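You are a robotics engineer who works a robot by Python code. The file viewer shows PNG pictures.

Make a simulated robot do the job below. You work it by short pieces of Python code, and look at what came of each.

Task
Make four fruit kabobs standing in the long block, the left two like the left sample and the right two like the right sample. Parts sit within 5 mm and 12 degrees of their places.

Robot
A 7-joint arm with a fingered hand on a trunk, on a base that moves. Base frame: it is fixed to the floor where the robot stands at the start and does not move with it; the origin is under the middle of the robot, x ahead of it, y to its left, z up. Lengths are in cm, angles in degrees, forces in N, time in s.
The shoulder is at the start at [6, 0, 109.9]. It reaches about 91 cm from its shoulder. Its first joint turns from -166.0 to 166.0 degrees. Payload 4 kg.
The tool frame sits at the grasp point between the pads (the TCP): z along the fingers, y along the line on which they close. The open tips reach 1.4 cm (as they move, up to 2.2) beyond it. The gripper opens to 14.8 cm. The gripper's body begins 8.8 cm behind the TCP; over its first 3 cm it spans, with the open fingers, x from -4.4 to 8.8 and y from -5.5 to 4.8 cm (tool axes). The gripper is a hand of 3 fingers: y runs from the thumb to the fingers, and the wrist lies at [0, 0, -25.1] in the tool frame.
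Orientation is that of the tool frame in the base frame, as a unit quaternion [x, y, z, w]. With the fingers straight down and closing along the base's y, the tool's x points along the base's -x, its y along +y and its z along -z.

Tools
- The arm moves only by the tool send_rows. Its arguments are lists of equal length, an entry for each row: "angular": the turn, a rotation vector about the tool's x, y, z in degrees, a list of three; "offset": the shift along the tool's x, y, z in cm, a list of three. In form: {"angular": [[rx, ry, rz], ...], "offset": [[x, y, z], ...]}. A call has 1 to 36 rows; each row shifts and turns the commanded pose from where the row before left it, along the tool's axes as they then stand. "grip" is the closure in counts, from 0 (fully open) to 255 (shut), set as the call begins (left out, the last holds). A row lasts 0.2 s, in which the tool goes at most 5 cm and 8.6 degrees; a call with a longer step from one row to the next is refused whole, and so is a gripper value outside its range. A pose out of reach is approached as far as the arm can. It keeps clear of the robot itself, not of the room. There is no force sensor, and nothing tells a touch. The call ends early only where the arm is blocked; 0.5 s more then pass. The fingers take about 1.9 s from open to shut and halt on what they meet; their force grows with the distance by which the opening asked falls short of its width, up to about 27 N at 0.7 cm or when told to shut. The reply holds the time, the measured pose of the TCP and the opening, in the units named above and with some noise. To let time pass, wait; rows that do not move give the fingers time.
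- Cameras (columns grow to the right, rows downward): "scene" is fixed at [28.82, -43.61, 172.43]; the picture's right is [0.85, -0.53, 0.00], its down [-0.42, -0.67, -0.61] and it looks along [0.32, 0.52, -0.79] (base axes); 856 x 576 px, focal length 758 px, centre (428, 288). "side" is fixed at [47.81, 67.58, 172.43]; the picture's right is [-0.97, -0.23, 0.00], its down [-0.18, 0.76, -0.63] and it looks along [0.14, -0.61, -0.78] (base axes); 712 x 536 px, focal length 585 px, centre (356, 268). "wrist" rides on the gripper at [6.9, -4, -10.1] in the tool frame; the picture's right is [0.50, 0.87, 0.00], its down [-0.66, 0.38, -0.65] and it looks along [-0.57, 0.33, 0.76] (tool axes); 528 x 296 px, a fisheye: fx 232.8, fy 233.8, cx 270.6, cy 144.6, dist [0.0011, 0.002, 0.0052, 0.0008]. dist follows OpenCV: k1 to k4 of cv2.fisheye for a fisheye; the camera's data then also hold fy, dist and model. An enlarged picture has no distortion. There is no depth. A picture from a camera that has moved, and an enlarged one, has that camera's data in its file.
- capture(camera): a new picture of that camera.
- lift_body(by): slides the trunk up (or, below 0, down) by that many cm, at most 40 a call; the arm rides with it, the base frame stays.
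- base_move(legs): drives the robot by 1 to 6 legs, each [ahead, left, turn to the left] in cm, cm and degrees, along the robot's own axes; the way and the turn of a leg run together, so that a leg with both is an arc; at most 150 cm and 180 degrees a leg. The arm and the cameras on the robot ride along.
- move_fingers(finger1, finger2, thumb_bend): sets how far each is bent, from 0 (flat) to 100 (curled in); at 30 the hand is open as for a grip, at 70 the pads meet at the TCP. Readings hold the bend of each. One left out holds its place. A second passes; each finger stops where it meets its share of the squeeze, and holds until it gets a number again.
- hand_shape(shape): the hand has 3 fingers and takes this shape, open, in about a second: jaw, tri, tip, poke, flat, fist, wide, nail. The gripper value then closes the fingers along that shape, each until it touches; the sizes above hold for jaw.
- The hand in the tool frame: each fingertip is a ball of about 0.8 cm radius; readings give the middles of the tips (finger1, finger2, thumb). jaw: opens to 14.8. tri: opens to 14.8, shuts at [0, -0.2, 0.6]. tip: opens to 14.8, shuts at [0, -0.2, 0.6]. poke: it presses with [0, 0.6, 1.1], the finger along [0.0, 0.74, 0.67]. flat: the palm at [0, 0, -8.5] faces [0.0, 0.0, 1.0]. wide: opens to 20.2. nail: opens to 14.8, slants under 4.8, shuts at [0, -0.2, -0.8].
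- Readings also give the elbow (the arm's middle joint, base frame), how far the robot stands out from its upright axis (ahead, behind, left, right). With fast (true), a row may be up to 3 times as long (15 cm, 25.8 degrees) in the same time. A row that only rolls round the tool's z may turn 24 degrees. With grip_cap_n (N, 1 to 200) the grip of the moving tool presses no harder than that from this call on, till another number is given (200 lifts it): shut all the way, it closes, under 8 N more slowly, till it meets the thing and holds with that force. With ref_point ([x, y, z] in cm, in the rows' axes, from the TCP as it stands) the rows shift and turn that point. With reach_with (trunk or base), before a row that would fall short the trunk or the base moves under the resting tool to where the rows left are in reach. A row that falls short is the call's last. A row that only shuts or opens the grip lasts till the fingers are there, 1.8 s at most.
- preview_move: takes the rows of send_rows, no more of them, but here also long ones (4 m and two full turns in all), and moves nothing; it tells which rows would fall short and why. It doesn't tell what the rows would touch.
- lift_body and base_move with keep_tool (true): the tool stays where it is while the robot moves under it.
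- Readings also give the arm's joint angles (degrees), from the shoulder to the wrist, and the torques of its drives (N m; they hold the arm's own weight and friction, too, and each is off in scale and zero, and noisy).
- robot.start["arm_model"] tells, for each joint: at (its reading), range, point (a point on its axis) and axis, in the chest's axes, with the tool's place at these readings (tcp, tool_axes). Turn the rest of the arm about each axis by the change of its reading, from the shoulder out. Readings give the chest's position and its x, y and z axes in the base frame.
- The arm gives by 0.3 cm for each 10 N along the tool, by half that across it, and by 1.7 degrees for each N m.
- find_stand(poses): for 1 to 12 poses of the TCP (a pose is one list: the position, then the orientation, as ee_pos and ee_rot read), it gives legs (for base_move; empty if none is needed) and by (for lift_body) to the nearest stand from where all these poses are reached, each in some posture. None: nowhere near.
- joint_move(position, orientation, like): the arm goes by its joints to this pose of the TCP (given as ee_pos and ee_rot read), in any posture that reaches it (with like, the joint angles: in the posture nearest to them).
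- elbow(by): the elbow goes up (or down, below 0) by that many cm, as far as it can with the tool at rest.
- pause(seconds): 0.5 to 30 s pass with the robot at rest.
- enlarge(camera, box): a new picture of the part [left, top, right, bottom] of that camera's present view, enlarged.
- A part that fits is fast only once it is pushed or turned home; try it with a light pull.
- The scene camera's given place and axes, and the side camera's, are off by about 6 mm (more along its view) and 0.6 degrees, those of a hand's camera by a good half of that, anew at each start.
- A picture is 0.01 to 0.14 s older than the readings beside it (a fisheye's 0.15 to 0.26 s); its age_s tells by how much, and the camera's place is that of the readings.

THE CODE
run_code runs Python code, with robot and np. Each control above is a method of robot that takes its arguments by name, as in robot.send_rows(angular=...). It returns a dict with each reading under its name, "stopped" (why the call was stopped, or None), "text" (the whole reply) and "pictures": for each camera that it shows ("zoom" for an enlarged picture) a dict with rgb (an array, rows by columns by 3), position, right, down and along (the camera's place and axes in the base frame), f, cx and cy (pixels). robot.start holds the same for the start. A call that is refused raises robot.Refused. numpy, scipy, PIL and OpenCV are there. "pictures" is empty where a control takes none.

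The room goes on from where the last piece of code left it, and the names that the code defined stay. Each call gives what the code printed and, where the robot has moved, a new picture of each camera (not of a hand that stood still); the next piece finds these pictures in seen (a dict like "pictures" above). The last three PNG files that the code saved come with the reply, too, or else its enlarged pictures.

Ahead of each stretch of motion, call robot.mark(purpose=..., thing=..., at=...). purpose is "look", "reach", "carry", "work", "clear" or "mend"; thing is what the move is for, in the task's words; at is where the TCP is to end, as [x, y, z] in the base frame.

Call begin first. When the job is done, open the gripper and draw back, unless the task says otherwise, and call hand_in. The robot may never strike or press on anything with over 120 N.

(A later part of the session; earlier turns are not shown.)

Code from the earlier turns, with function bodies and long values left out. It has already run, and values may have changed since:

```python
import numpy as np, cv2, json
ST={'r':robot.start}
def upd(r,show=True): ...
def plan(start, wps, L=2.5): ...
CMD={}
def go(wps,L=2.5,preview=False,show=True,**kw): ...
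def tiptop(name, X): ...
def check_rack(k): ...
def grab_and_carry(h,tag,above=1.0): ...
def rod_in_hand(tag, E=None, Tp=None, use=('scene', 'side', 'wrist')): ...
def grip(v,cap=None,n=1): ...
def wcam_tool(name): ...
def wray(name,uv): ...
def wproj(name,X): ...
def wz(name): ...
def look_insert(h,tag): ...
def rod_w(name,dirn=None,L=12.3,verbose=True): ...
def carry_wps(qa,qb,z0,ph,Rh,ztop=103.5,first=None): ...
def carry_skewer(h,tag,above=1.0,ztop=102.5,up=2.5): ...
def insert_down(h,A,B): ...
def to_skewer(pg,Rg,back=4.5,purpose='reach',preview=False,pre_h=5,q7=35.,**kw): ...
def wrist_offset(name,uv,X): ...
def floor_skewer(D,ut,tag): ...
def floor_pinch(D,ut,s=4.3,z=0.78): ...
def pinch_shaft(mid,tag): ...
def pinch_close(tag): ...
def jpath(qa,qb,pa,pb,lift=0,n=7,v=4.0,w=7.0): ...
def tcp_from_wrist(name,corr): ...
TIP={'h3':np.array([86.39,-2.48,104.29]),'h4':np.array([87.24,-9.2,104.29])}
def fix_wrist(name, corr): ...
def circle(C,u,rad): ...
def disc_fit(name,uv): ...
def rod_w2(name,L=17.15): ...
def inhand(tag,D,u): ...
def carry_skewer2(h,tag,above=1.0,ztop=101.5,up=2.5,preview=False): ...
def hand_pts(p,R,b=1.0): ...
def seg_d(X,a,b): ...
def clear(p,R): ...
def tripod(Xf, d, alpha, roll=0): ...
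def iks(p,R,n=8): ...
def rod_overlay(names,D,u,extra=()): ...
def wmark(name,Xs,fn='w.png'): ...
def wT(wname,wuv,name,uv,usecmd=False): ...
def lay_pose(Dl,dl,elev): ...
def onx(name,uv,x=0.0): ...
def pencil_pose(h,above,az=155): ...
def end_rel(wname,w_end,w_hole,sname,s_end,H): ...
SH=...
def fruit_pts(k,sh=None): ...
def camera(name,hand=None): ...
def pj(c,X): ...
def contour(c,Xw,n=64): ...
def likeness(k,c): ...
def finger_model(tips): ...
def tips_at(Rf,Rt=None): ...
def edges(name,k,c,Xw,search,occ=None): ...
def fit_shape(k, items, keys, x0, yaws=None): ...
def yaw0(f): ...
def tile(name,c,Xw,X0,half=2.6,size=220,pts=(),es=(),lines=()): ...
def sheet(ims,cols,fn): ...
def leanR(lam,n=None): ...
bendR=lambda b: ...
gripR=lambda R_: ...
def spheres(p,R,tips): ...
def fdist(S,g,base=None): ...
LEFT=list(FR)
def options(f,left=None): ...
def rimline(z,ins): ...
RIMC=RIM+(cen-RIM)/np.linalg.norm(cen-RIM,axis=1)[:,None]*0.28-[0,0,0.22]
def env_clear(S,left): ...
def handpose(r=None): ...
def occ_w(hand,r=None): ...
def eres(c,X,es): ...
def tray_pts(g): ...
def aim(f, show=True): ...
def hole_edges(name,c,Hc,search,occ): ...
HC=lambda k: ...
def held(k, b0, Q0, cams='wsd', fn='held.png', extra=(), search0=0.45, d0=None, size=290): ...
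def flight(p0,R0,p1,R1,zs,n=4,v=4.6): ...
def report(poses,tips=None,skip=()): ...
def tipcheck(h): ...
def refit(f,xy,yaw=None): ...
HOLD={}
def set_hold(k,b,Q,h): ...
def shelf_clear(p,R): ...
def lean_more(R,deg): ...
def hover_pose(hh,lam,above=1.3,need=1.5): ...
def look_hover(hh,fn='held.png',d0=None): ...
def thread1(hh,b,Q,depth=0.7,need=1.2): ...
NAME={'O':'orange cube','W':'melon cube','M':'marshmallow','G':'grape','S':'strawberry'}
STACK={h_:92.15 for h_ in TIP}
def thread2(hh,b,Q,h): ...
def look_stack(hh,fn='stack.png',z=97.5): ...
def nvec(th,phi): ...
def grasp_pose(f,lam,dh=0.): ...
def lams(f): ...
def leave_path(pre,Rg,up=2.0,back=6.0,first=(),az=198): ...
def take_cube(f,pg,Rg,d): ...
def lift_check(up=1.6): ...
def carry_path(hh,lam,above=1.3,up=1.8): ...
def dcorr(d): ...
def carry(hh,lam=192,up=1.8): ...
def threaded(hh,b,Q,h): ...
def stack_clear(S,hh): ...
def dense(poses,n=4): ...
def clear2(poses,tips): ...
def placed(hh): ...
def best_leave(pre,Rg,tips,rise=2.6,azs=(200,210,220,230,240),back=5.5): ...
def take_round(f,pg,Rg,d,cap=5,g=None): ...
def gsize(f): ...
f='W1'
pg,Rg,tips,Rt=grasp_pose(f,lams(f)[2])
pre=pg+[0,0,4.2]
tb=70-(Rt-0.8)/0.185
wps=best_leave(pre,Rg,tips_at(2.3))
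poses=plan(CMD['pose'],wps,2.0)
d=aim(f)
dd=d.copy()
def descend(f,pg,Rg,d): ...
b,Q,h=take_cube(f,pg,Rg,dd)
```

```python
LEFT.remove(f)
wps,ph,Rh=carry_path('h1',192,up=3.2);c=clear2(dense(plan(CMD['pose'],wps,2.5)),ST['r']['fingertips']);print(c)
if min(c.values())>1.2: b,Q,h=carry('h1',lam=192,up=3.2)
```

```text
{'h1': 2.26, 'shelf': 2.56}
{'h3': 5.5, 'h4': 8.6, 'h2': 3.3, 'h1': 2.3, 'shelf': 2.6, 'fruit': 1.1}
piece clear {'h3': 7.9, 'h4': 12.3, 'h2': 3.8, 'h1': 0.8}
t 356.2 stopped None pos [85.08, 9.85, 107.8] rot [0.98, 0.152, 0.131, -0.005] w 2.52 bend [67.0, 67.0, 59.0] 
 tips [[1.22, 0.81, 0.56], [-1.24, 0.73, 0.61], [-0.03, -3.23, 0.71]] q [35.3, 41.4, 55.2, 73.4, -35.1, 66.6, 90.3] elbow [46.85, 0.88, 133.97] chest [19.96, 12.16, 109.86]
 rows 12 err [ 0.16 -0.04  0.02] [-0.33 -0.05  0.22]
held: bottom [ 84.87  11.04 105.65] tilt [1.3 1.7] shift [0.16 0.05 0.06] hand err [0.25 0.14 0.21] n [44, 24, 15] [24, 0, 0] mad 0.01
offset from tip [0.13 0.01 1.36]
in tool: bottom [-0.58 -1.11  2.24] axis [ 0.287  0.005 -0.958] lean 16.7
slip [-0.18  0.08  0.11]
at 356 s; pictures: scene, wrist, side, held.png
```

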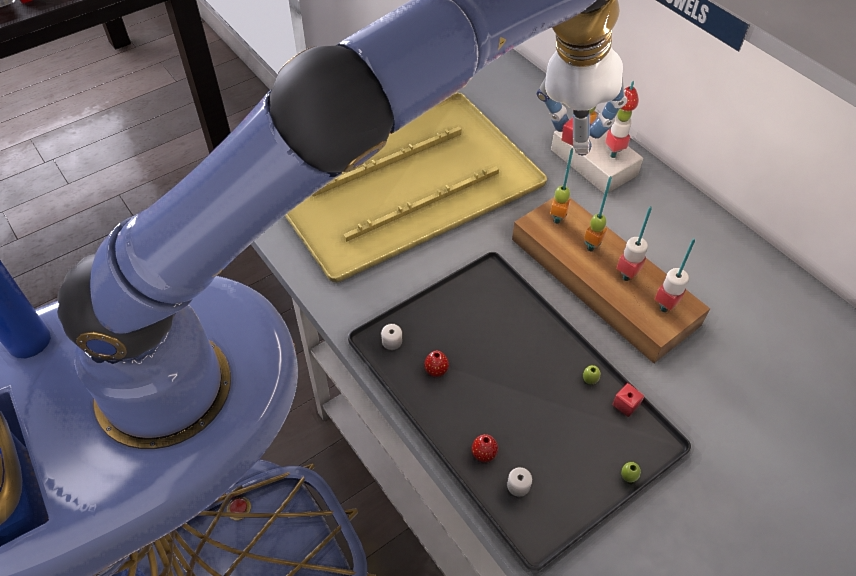

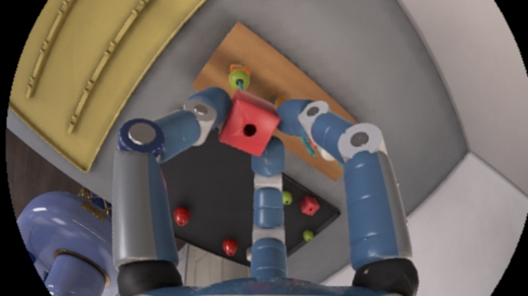

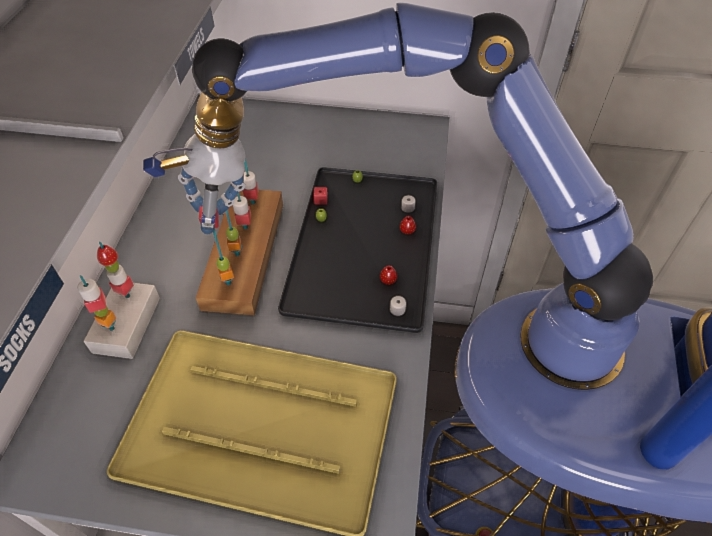

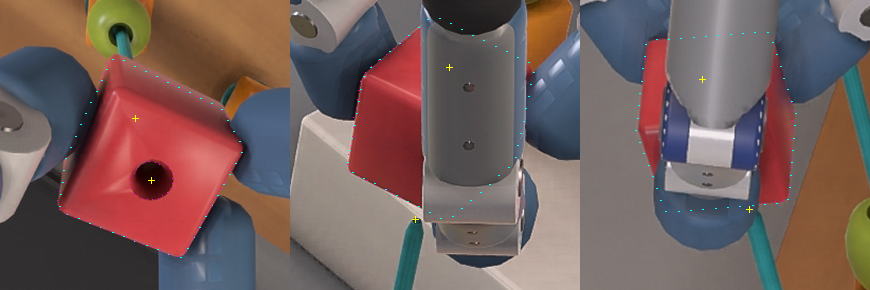

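```python
def cube_leave(pre,Rg,tips,shift=0.35,azs=(195,205,215,225)):
    pc,Rc=CMD['pose'];yh=Rc[:,1].copy();yh[2]=0;yh/=np.linalg.norm(yh);best=None
    for az in azs:
        wps=leave_path(pre,Rg,up=0.8,back=5.5,first=[(pc+yh*shift+[0,0,0.15],Rc,0.45),(pc+yh*shift+[0,0,2.3],Rc,1.8)],az=az);poses=plan(CMD['pose'],wps,1.8);c=clear2(dense([CMD['pose']]+poses)[4:],tips)
        s=min([v for k,v in c.items() if k[0]=='h']+[0.9])
        if best is None or s>best[0]+0.01: best=(s,az,wps,c)
    print('leave az',best[1],best[3]);return best[2]
b,Q,h=thread1('h1',b,Q)
if threaded('h1',b,Q,h):
    r=thread2('h1',b,Q,h)
    robot.mark(purpose='clear',thing='melon cube',at=CMD['pose'][0].tolist())
    r=upd(robot.move_fingers(thumb_bend=53));placed('h1')
    look_stack('h1',z=98)
    f='W3';pg,Rg,tips,Rt=grasp_pose(f,lams(f)[2]);pre=pg+[0,0,3];wps=cube_leave(pre,Rg,tips);report(plan(CMD['pose'],wps,1.8),tips)
    S=spheres(pg,Rg,tips);print('G3',fdist(S,'G3'));dr=np.min([seg_d(S[:,:3],RIMC[i],RIMC[(i+1)%4])-S[:,3]-0.25 for i in range(4)],0);print(dr.min(),S[dr.argmin()].round(2),np.round(RIMC,1))
```

```text
extra lean 0.0 move [-0.13 -0.01 -0.91]
t 357.5 stopped None pos [84.92, 9.59, 105.61] rot [0.978, 0.15, 0.144, -0.018] w 2.52 bend [67.0, 67.0, 59.0] 
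 tips [[1.22, 0.81, 0.56], [-1.24, 0.73, 0.61], [-0.03, -3.23, 0.71]] q [37.8, 41.5, 55.2, 78.2, -34.4, 60.8, 90.4] elbow [46.58, -0.26, 133.44] chest [19.96, 12.15, 109.86]
 rows 5 err [ 0.18 -0.22 -0.08] [-0.32 -0.05  0.21]
[-0.62  0.82 -0.01  0.07  0.02  0.04  0.02]
held: bottom [ 84.74  10.87 103.55] tilt [-0.8 -0.1] shift [ 0.22 -0.02  0.18] hand err [0.25 0.03 0.31] n [44, 21, 23] [24, 0, 0] mad 0.01
offset from tip [ 0.   -0.16 -0.74] slip in tool [-0.05  0.04  0.12]
threaded True 0.8
release with bottom at 97.16 slide 0.3
t 359.2 stopped None pos [84.73, 9.87, 99.22] rot [0.978, 0.15, 0.144, -0.018] w 2.52 bend [67.0, 67.0, 59.0] 
 tips [[1.22, 0.81, 0.56], [-1.24, 0.73, 0.61], [-0.03, -3.23, 0.71]] q [37.4, 44.9, 52.4, 84.3, -38.3, 52.3, 93.6] elbow [47.68, -1.12, 132.19] chest [19.95, 12.14, 109.82]
 rows 6 err [-0.03 -0.07 -0.08] [-0.32 -0.05  0.21]
[-0.21 -0.26  0.1  -0.21 -0.04  0.03 -0.01]
t 360.4 stopped None pos [84.73, 9.86, 99.24] rot [0.978, 0.15, 0.144, -0.018] w 3.33 bend [67.0, 67.0, 53.0] 
 tips [[1.26, 0.7, 0.52], [-1.24, 0.73, 0.61], [0.02, -4.07, 0.52]] q [37.4, 44.9, 52.5, 84.3, -38.3, 52.4, 93.6] elbow [47.68, -1.12, 132.19] chest [19.96, 12.15, 109.82]
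h1 ['O', 'G', 'W'] 99.43
leave az 195 {'h2': 2.08, 'h1': 0.91, 'fh1': -0.62}
{'h3': 3.9, 'h4': 5.5, 'h2': 2.4, 'h1': 0.9, 'shelf': 4.5, 'fruit': 1.0}
G3 0.7238632825294176
0.4264950647029365 [ 76.89 -18.26  88.15   0.88] [[ 50.   11.3  86.8]
 [ 75.2  13.   86.8]
 [ 78.1 -25.1  86.8]
 [ 53.  -27.5  86.8]]
at 360 s; pictures: scene, wrist, side, held.png, stack.png
```

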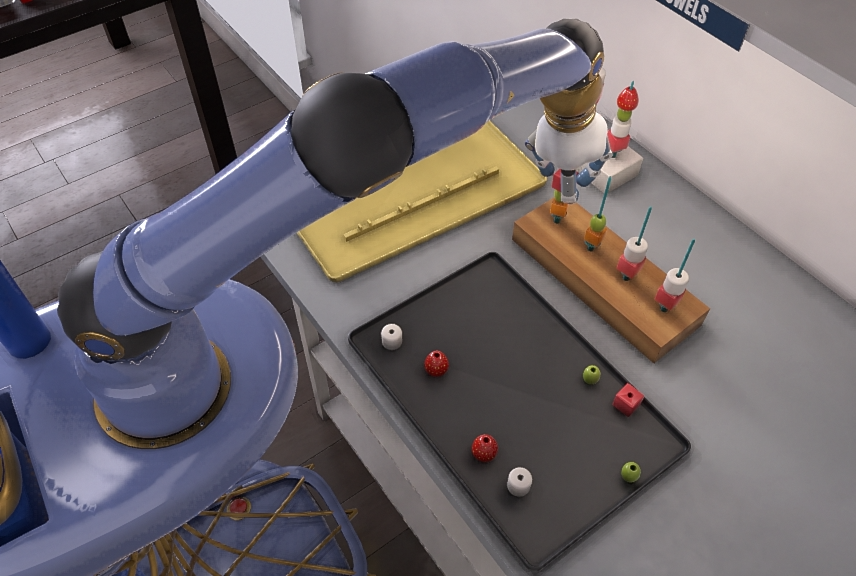

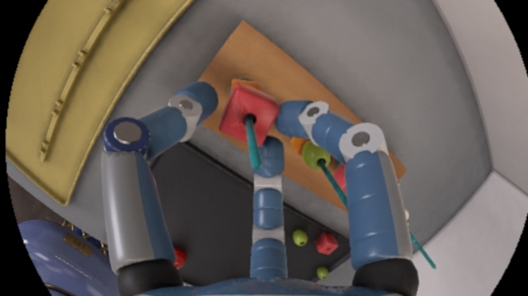

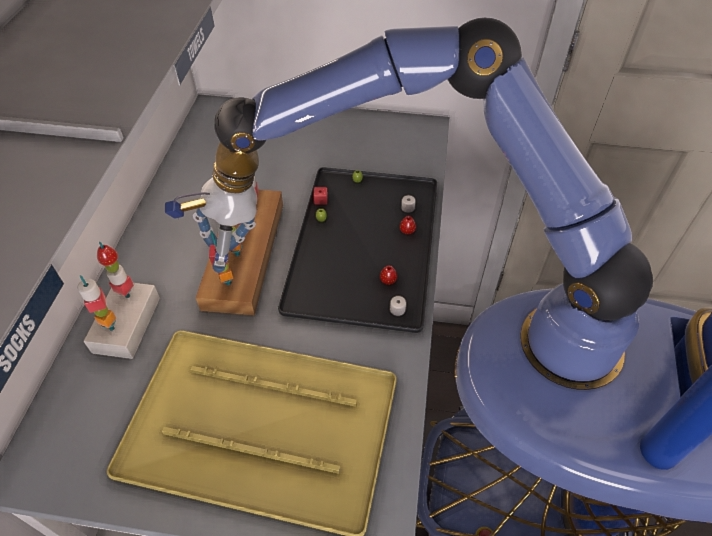

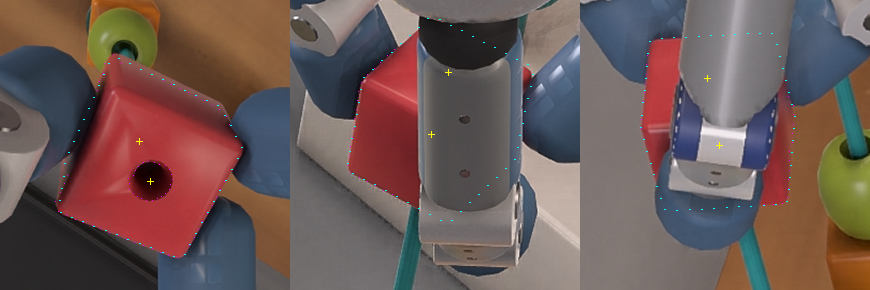

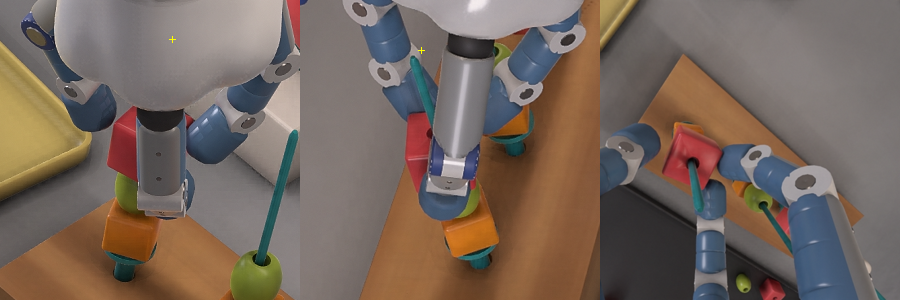

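```python
wps=cube_leave(pre,Rg,tips,shift=0.5,azs=(198,));poses=plan(CMD['pose'],wps,1.8);print(np.round([p for p,R in poses],1))
robot.mark(purpose='reach',thing='melon cube',at=pg.tolist())
r=go(wps,L=1.8)
d=aim(f)
look_stack('h1')
```

```text
leave az 198 {'h2': 1.87, 'h1': 0.99, 'fh1': -0.59}
[[ 84.8   9.8  99.3]
 [ 84.9   9.6  99.7]
 [ 84.7   9.4 100.9]
 [ 83.3   8.9 101.8]
 [ 81.    8.  102.1]
 [ 79.5   5.6 101.6]
 [ 78.7   1.6 100.4]
 [ 78.   -2.6  99. ]
 [ 77.3  -6.8  97.6]
 [ 76.7 -11.   96.2]
 [ 76.  -15.1  94.8]
 [ 75.6 -17.5  93.3]
 [ 75.6 -17.9  91.9]
 [ 75.6 -17.9  91.4]]
t 363.6 stopped None pos [75.6, -17.97, 91.47] rot [0.984, 0.111, 0.137, -0.016] w 3.26 bend [67.0, 67.0, 52.0] 
 tips [[1.26, 0.7, 0.52], [-1.24, 0.73, 0.61], [0.02, -4.07, 0.52]] q [67.7, 54.2, 51.5, 84.4, -37.7, 48.8, 65.7] elbow [39.34, -13.41, 127.87] chest [19.95, 12.14, 109.82]
 rows 14 err [ 0.04 -0.05  0.04] [ 0.03  0.15 -0.05]
hand error [ 0.09 -0.12 -0.04] reading [ 0.04 -0.05  0.04] [('W3', 63), ('G3', 58), ('G4', 0)] mad 0.004
at 364 s; pictures: scene, wrist, side, aim.png, stack.png
```

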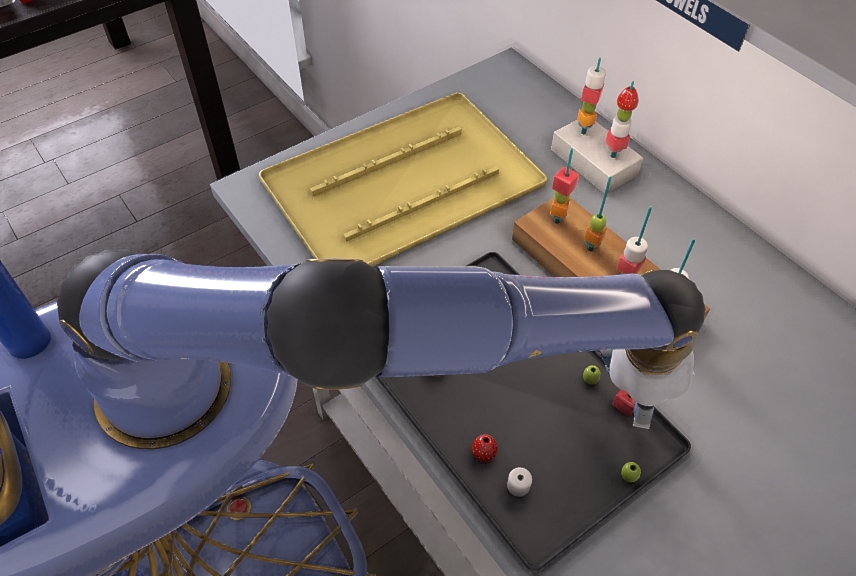

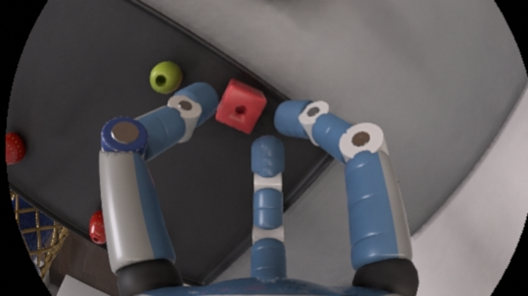

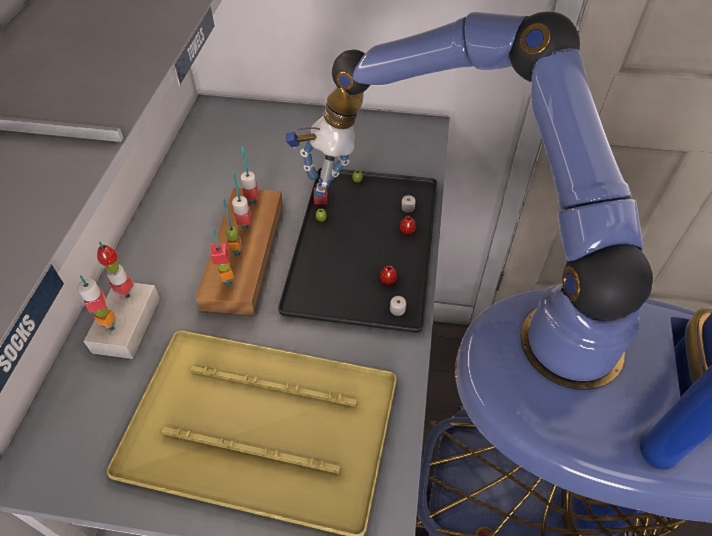

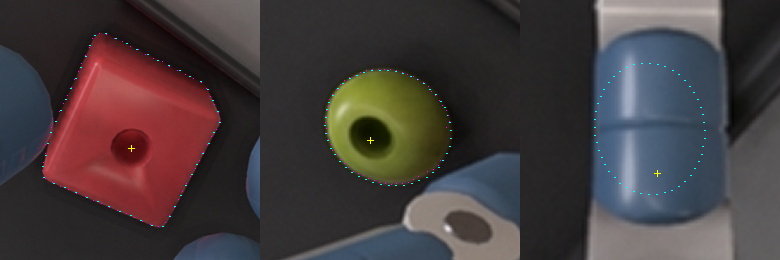

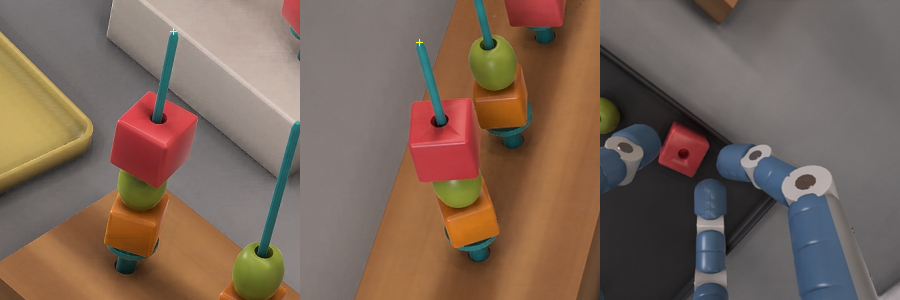

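```python
dd=d.copy();dd[:2]*=0.8;dd[2]=-0.06
b,Q,h=take_cube(f,pg,Rg,dd)
```

```text
t 365.0 stopped None pos [75.62, -17.94, 88.52] rot [0.984, 0.111, 0.137, -0.016] w 3.26 bend [67.0, 67.0, 52.0] 
 tips [[1.26, 0.7, 0.52], [-1.24, 0.73, 0.61], [0.02, -4.07, 0.52]] q [66.5, 56.2, 49.0, 85.3, -38.9, 45.3, 66.2] elbow [39.95, -13.51, 126.62] chest [19.95, 12.14, 109.82]
 rows 5 err [ 0.13 -0.11  0.03] [ 0.03  0.15 -0.05]
[-0.22, -15.32, 3.9, -4.48, 0.08, -0.3, -0.04]
t 366.3 stopped None pos [75.63, -17.94, 88.52] rot [0.984, 0.111, 0.138, -0.016] w 2.64 bend [67.0, 67.0, 58.0] 
 tips [[1.25, 0.71, 0.59], [-1.24, 0.73, 0.61], [-0.02, -3.17, 0.74]] q [66.5, 56.2, 49.0, 85.3, -38.9, 45.3, 66.2] elbow [39.95, -13.51, 126.62] chest [19.95, 12.14, 109.82]
t 367.2 stopped None pos [75.63, -17.96, 88.55] rot [0.984, 0.111, 0.138, -0.016] w 2.53 bend [67.0, 67.0, 59.0] 
 tips [[1.24, 0.57, 0.63], [-1.24, 0.73, 0.61], [-0.02, -3.2, 0.73]] q [66.5, 56.2, 49.0, 85.2, -38.9, 45.4, 66.1] elbow [39.95, -13.51, 126.62] chest [19.95, 12.14, 109.82]
[-0.15, -15.2, 3.99, -4.1, 0.13, -0.1, -0.02]
held: bottom [ 75.46 -16.71  86.33] tilt [ 0.2 -0.1] shift [ 0.01 -0.01  0.03] hand err [ 0.15 -0.11  0.03] n [44, 12, 12] [24, 0, 5] mad 0.005
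in tool: bottom [-0.51 -1.24  2.14] axis [ 0.278  0.001 -0.961] lean 16.2
at 367 s; pictures: scene, wrist, side, held.png
```

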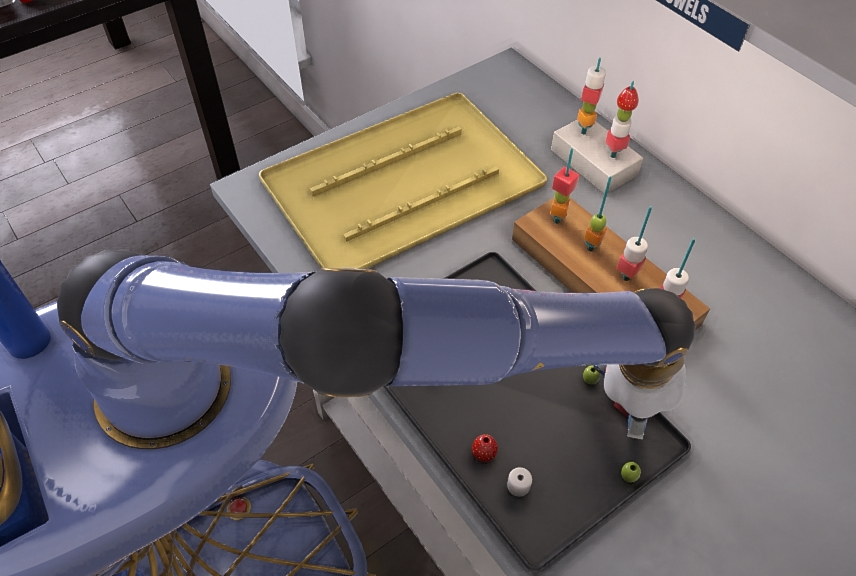

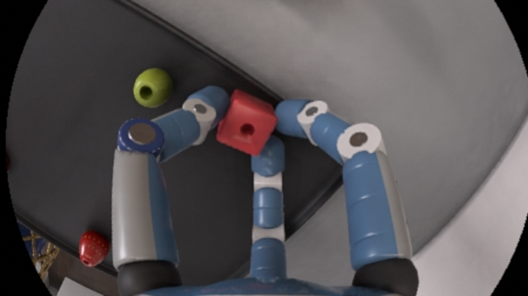

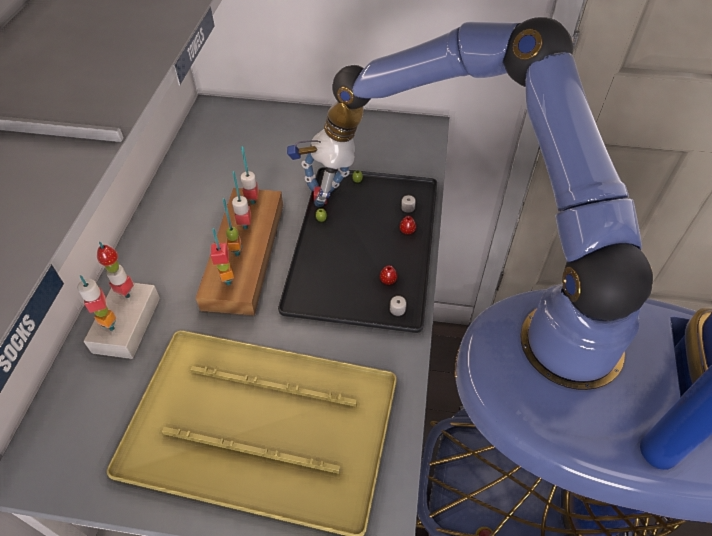

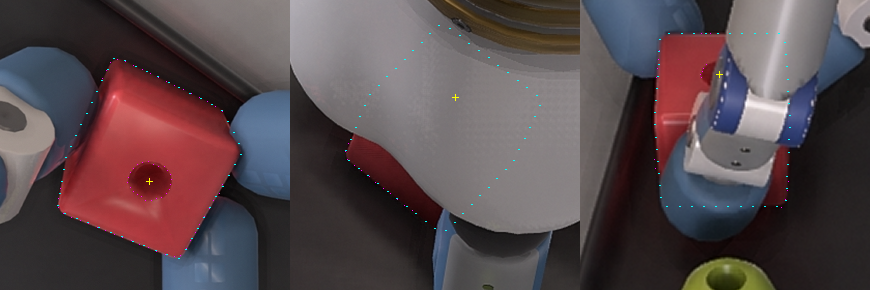

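```python
LEFT.remove(f)
wps,ph,Rh=carry_path('h2',192,up=3.2);c=clear2(dense(plan(CMD['pose'],wps,2.5)),ST['r']['fingertips']);print(c)
if min(c.values())>1.2: b,Q,h=carry('h2',lam=192,up=3.2)
```

```text
{'h3': 2.88, 'h2': 2.18, 'shelf': 2.81}
{'h3': 3.1, 'h4': 4.8, 'h2': 2.2, 'h1': 4.5, 'shelf': 2.8, 'fruit': 1.8}
piece clear {'h3': 3.4, 'h4': 6.5, 'h2': 0.8, 'h1': 5.5}
t 369.9 stopped None pos [85.74, 3.03, 107.68] rot [0.984, 0.106, 0.139, -0.013] w 2.53 bend [67.0, 67.0, 59.0] 
 tips [[1.24, 0.57, 0.63], [-1.27, 0.57, 0.58], [-0.06, -3.3, 0.83]] q [40.2, 43.4, 53.7, 69.4, -33.2, 66.9, 86.7] elbow [46.6, -1.48, 132.9] chest [19.97, 12.14, 109.83]
 rows 12 err [-0.   -0.02 -0.11] [-0.16  0.07 -0.01]
held: bottom [ 85.68   4.24 105.41] tilt [0.5 1.7] shift [ 0.11 -0.   -0.18] hand err [ 0.18  0.03 -0.01] n [42, 23, 18] [24, 0, 0] mad 0.012
offset from tip [ 0.1  -0.04  1.12]
in tool: bottom [-0.65 -1.19  2.28] axis [ 0.291 -0.024 -0.956] lean 17.0
slip [-0.14  0.05  0.14]
at 370 s; pictures: scene, wrist, side, held.png
```

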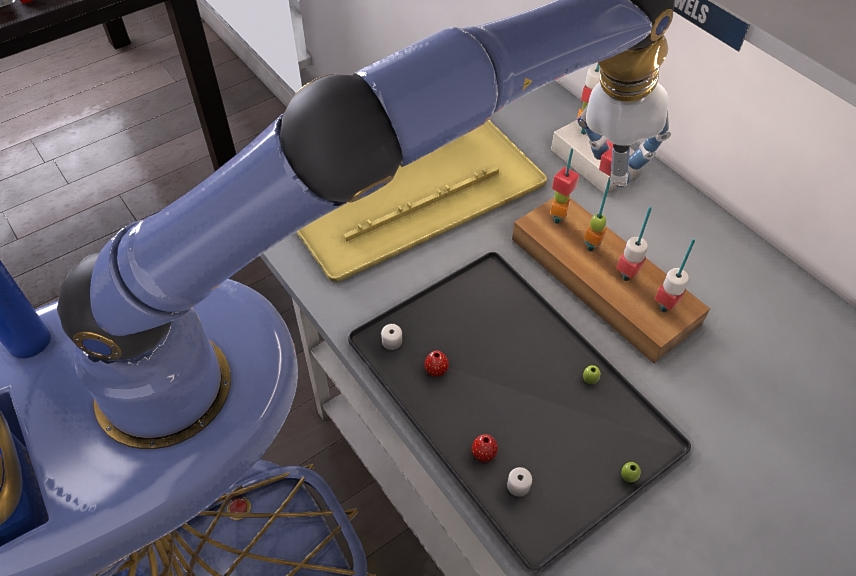

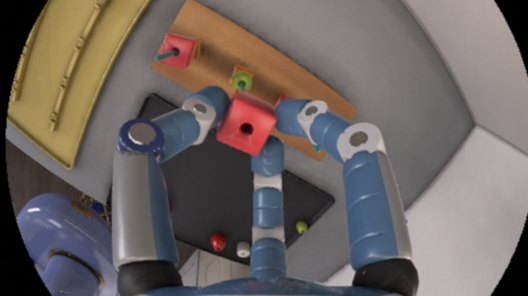

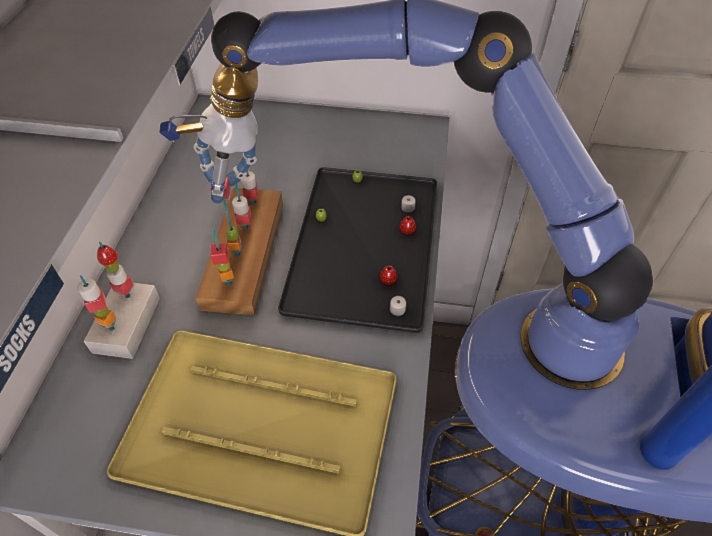

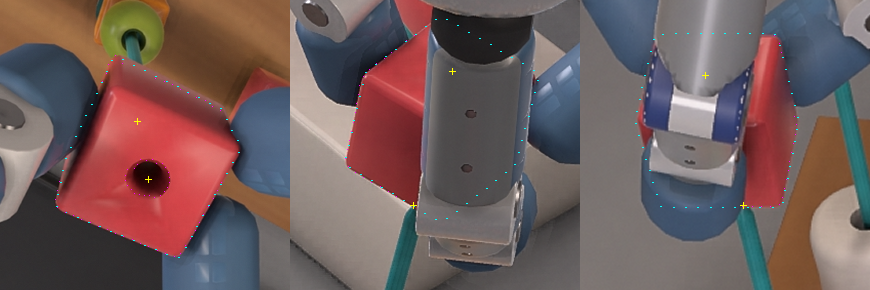

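```python
def thread2(hh,b,Q,h,gap=0.3):
    pc,Rc=CMD['pose'];k=HOLD['k'];T_=np.array(TIP[hh],float);bT=h[1].T@(b-h[0])
    zb=max(104.29-(7.6+bT[2])/abs(Rc[2,2]),STACK[hh]+gap)
    c=b+Q[:,2]*SH[k]['h']/2;dd=np.r_[(T_-c)[:2]*0.8,0];p=pc+dd+[0,0,zb-b[2]]
    print('release with bottom at',round(zb,2),'slide',round(zb-STACK[hh],2))
    robot.mark(purpose='carry',thing=NAME[k],at=p.tolist())
    t0=ST['r']['joint torques'];r=go([(pc+dd+[0,0,-1.6],Rc,0.9),(p,Rc,1.5)],L=1.6);print(np.round(np.array(r['joint torques'])-t0,2));return r
b,Q,h=thread1('h2',b,Q)
if threaded('h2',b,Q,h):
    r=thread2('h2',b,Q,h,gap=1.4)
    robot.mark(purpose='clear',thing='melon cube',at=CMD['pose'][0].tolist())
    r=upd(robot.move_fingers(finger1=63,finger2=63,thumb_bend=53));placed('h2')
    look_stack('h2',z=98)
    f='G3';print([o for o in options(f) if 150<=o[0]<=215])
```

```text
extra lean 0.0 move [-0.1   0.04 -0.67]
t 371.3 stopped None pos [85.69, 3.07, 105.86] rot [0.984, 0.105, 0.144, -0.029] w 2.53 bend [67.0, 67.0, 59.0] 
 tips [[1.24, 0.57, 0.63], [-1.27, 0.57, 0.58], [-0.06, -3.3, 0.83]] q [42.7, 44.8, 55.5, 72.4, -33.8, 63.6, 87.3] elbow [46.56, -3.0, 132.2] chest [19.96, 12.15, 109.89]
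 rows 5 err [ 0.06  0.05 -0.07] [0.06 0.19 0.13]
[-0.27 -0.09  0.36  0.21  0.13 -0.02 -0.05]
held: bottom [ 85.66   4.37 103.65] tilt [-0.   0.1] shift [0.26 0.12 0.06] hand err [0.27 0.13 0.09] n [41, 22, 17] [24, 0, 0] mad 0.01
offset from tip [ 0.08  0.09 -0.64] slip in tool [-0.02  0.01  0.03]
threaded True 0.2
release with bottom at 98.26 slide 1.4
t 372.8 stopped None pos [85.64, 2.96, 100.51] rot [0.984, 0.103, 0.145, -0.028] w 2.53 bend [67.0, 67.0, 59.0] 
 tips [[1.24, 0.57, 0.63], [-1.27, 0.57, 0.58], [-0.06, -3.3, 0.83]] q [42.5, 47.0, 52.3, 78.0, -35.3, 55.9, 88.7] elbow [47.24, -3.5, 131.28] chest [19.97, 12.14, 109.89]
 rows 6 err [ 0.08  0.01 -0.03] [-0.01  0.07 -0.12]
[-0.08 -0.3   0.24  0.01 -0.13  0.01  0.03]
t 374.1 stopped None pos [85.62, 2.95, 100.54] rot [0.983, 0.105, 0.145, -0.029] w 3.72 bend [64.0, 64.0, 53.0] 
 tips [[1.58, 0.97, 0.54], [-1.75, 0.86, 0.6], [-0.05, -3.98, 0.54]] q [42.5, 46.9, 52.3, 78.0, -35.3, 55.9, 88.7] elbow [47.05, -3.34, 131.26] chest [19.96, 12.14, 109.89]
h2 ['O', 'G', 'W'] 99.43
[(150, 1.33, 'rim'), (155, 1.22, 'rim'), (160, 1.11, 'rim'), (165, 1.02, 'rim'), (170, 0.93, 'rim'), (175, 0.86, 'rim'), (180, 0.8, 'rim'), (185, 0.76, 'rim'), (190, 0.72, 'rim'), (195, 0.7, 'rim'), (200, 0.68, 'rim'), (205, 0.68, 'rim'), (210, 0.68, 'rim'), (215, 0.7, 'rim')]
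at 374 s; pictures: scene, wrist, side, held.png, stack.png
```

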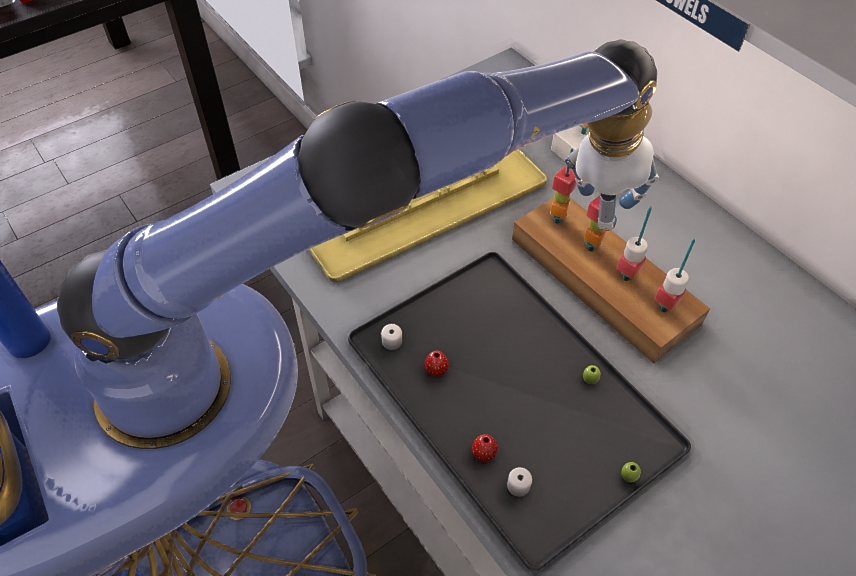

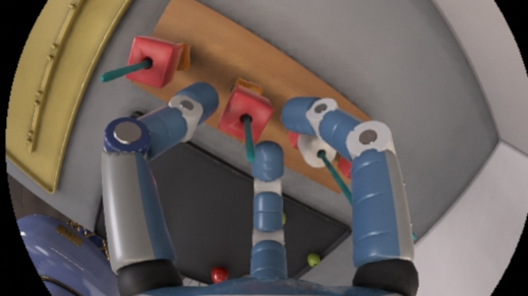

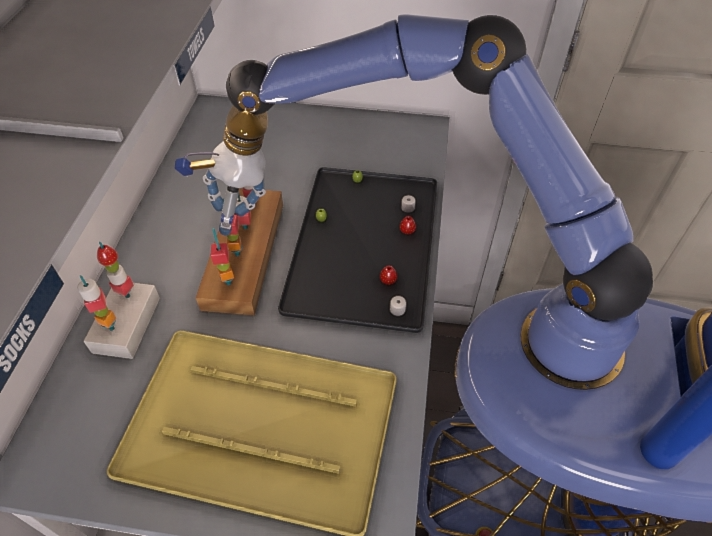

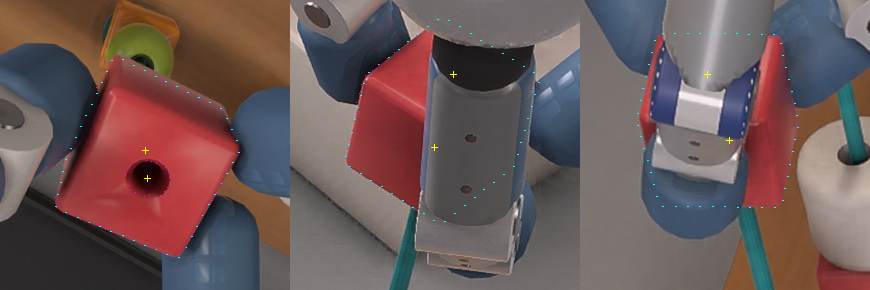

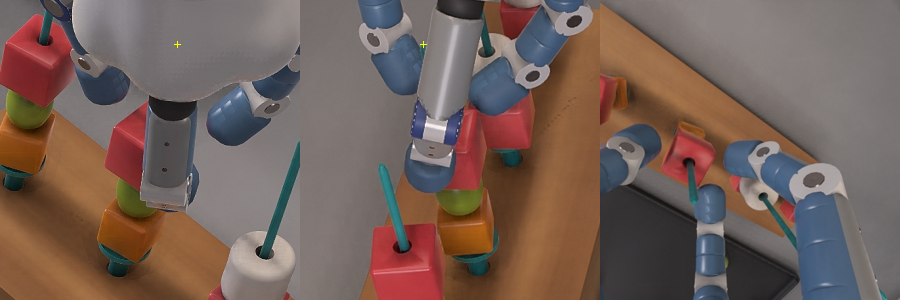

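```python
pg,Rg,tips,Rt=grasp_pose(f,180);pre=pg+[0,0,3]
wps=best_leave(pre,Rg,tips_at(2.2,3.1),rise=1.7,azs=(195,205,215));poses=plan(CMD['pose'],wps,2.0);report(poses,tips);print(np.round([p for p,R in poses],1))
robot.mark(purpose='reach',thing='grape',at=pg.tolist())
r=go(wps,L=2.0,grip=gripR(2.3),grip_cap_n=5)
d=aim(f)
look_stack('h2')
```

```text
leave az 195 {'h3': 2.0, 'h2': 0.74, 'fh2': -0.12, 'h1': 1.95, 'fh1': 2.39}
{'h3': 2.2, 'h4': 5.9, 'h2': -0.1, 'h1': 2.4, 'shelf': 4.2, 'fruit': 1.3}
[[ 85.5   2.9 101. ]
 [ 84.7   2.7 102. ]
 [ 82.7   2.2 102.6]
 [ 80.3   0.7 102.1]
 [ 78.4  -2.1 100.3]
 [ 76.6  -5.6  97.8]
 [ 74.9  -8.9  95.4]
 [ 73.9 -10.8  93.2]
 [ 73.7 -11.2  91.8]
 [ 73.7 -11.2  91.3]]
t 376.6 stopped None pos [73.83, -11.31, 91.36] rot [0.988, 0.087, 0.127, 0.01] w 2.99 bend [62.0, 62.0, 62.0] 
 tips [[2.02, 1.15, 0.59], [-1.97, 1.11, 0.61], [-0.03, -2.24, 0.67]] q [64.0, 44.8, 48.7, 99.7, -40.9, 40.1, 81.4] elbow [39.34, -9.85, 132.13] chest [19.95, 12.15, 109.85]
 rows 10 err [ 0.16 -0.11  0.06] [ 0.12 -0.14  0.08]
hand error [ 0.18 -0.05  0.03] reading [ 0.16 -0.11  0.06] [('G3', 50)] mad 0.009
at 377 s; pictures: scene, wrist, side, aim.png, stack.png
```

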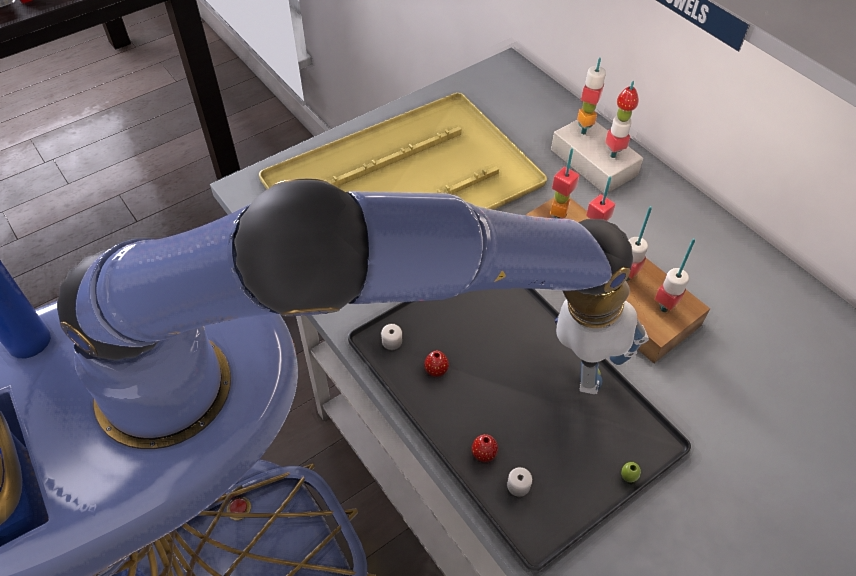

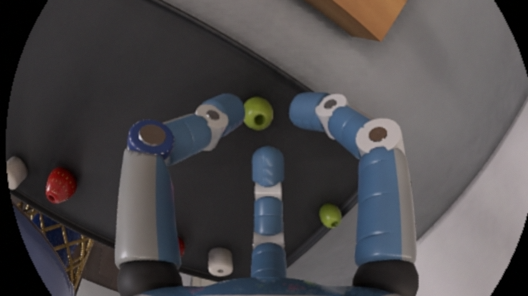

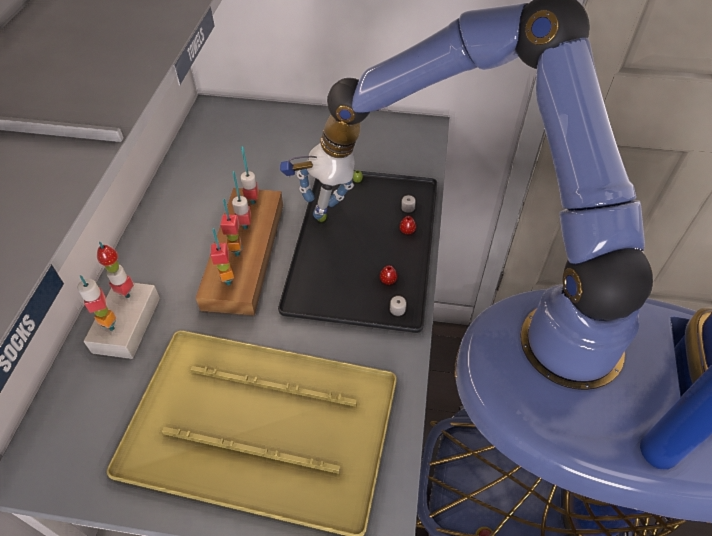

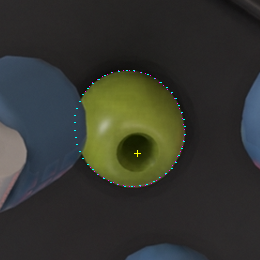

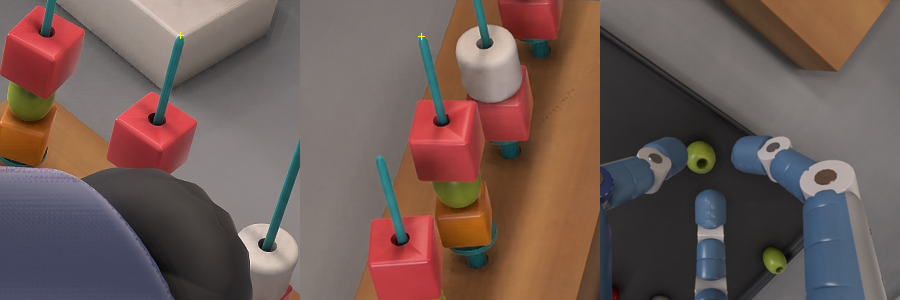

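```python
dd=d.copy();dd[:2]*=0.85;dd[2]=0.0
b,Q,h=take_round(f,pg,Rg,dd)
```

```text
t 377.8 stopped None pos [73.54, -11.49, 88.41] rot [0.988, 0.087, 0.126, 0.011] w 3.01 bend [62.0, 62.0, 62.0] 
 tips [[2.02, 1.15, 0.59], [-1.88, 1.06, 0.59], [-0.03, -2.24, 0.67]] q [62.0, 46.9, 45.2, 100.8, -43.0, 36.2, 82.9] elbow [40.69, -9.84, 130.99] chest [19.92, 12.14, 109.86]
 rows 5 err [ 0.03 -0.33  0.11] [-0.01 -0.03  0.06]
t 378.9 stopped None pos [73.59, -11.4, 88.24] rot [0.988, 0.087, 0.126, 0.011] w 1.67 bend [65.0, 66.0, 66.0] 
 tips [[1.41, 0.74, 0.57], [-1.36, 0.85, 0.56], [0.08, -1.54, 0.64]] q [62.0, 47.0, 45.1, 100.8, -43.0, 36.1, 82.9] elbow [40.86, -10.01, 130.93] chest [19.95, 12.14, 109.85]
[0.0, -13.74, 3.32, -4.23, -0.03, -0.27, -0.03]
held: bottom [ 73.86 -11.39  86.31] tilt [-0.3  0.7] shift [ 0.03 -0.17  0.01] hand err [ 0.14 -0.07 -0.01] n [33, 8, 3] [24, 0, 3] mad 0.008
in tool: bottom [-0.32  0.1   1.97] axis [ 0.244  0.03  -0.969] lean 14.2
at 379 s; pictures: scene, wrist, side, held.png
```

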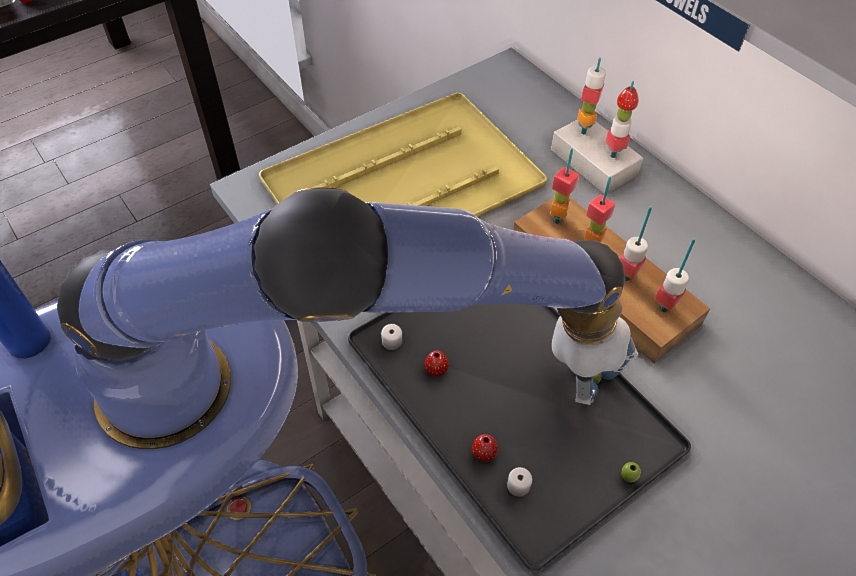

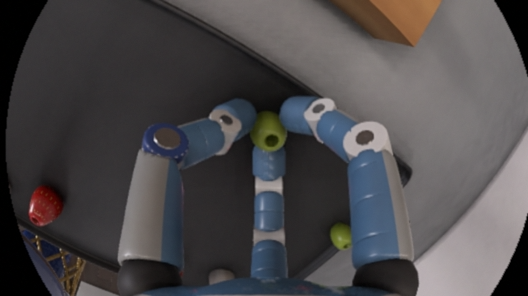

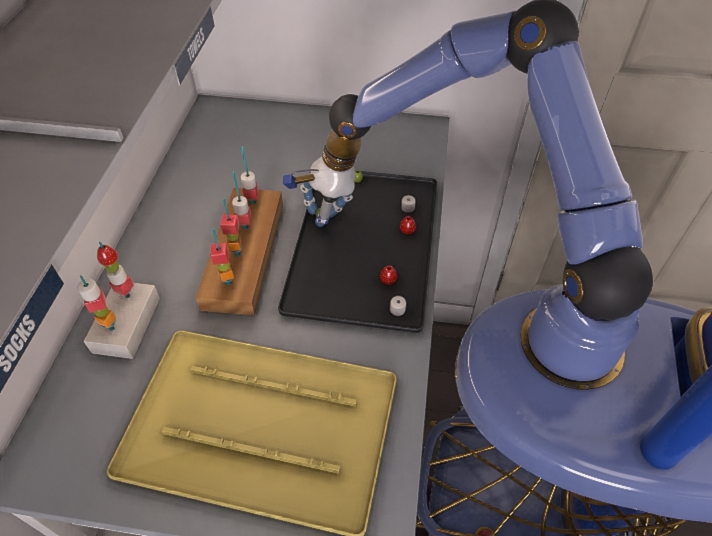

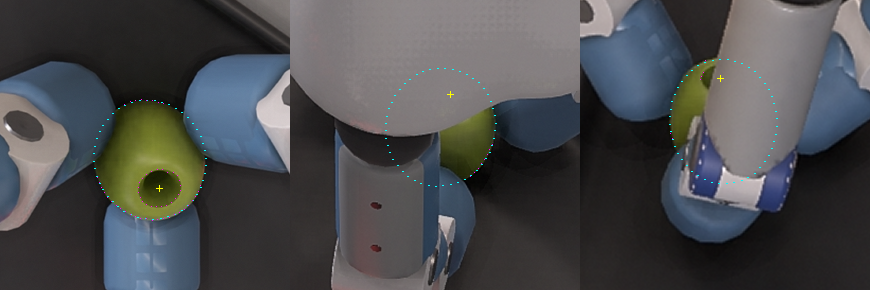

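```python
LEFT.remove(f)
wps,ph,Rh=carry_path('h3',192,up=3.2);c=clear2(dense(plan(CMD['pose'],wps,2.5)),ST['r']['fingertips']);print(c)
if min(c.values())>1.2: b,Q,h=carry('h3',lam=192,up=3.2)
```

```text
{'h3': 1.79, 'shelf': 2.04}
{'h3': 1.8, 'h4': 4.7, 'h2': 4.7, 'h1': 10.1, 'shelf': 2.0, 'fruit': 2.2}
piece clear {'h3': 0.8, 'h4': 4.7, 'h2': 5.5, 'h1': 12.1}
t 381.5 stopped None pos [86.15, -2.45, 107.64] rot [0.979, 0.165, 0.123, -0.003] w 1.75 bend [66.0, 66.0, 66.0] 
 tips [[1.42, 0.79, 0.57], [-1.46, 0.91, 0.67], [0.08, -1.54, 0.64]] q [41.9, 48.4, 54.8, 60.4, -35.7, 73.2, 74.0] elbow [47.76, -3.59, 130.7] chest [19.96, 12.15, 109.82]
 rows 11 err [-0.02 -0.07  0.07] [-0.28  0.03  0.01]
held: bottom [ 86.46  -2.61 105.75] tilt [-3.6 -0.5] shift [-0.01 -0.14  0.15] hand err [ 0.04 -0.11  0.09] n [35, 3, 0] [24, 0, 0] mad 0.007
offset from tip [ 0.07 -0.13  1.46]
in tool: bottom [-0.27  0.13  1.91] axis [ 0.182  0.02  -0.983] lean 10.6
slip [ 0.04  0.03 -0.06]
at 382 s; pictures: scene, wrist, side, held.png
```

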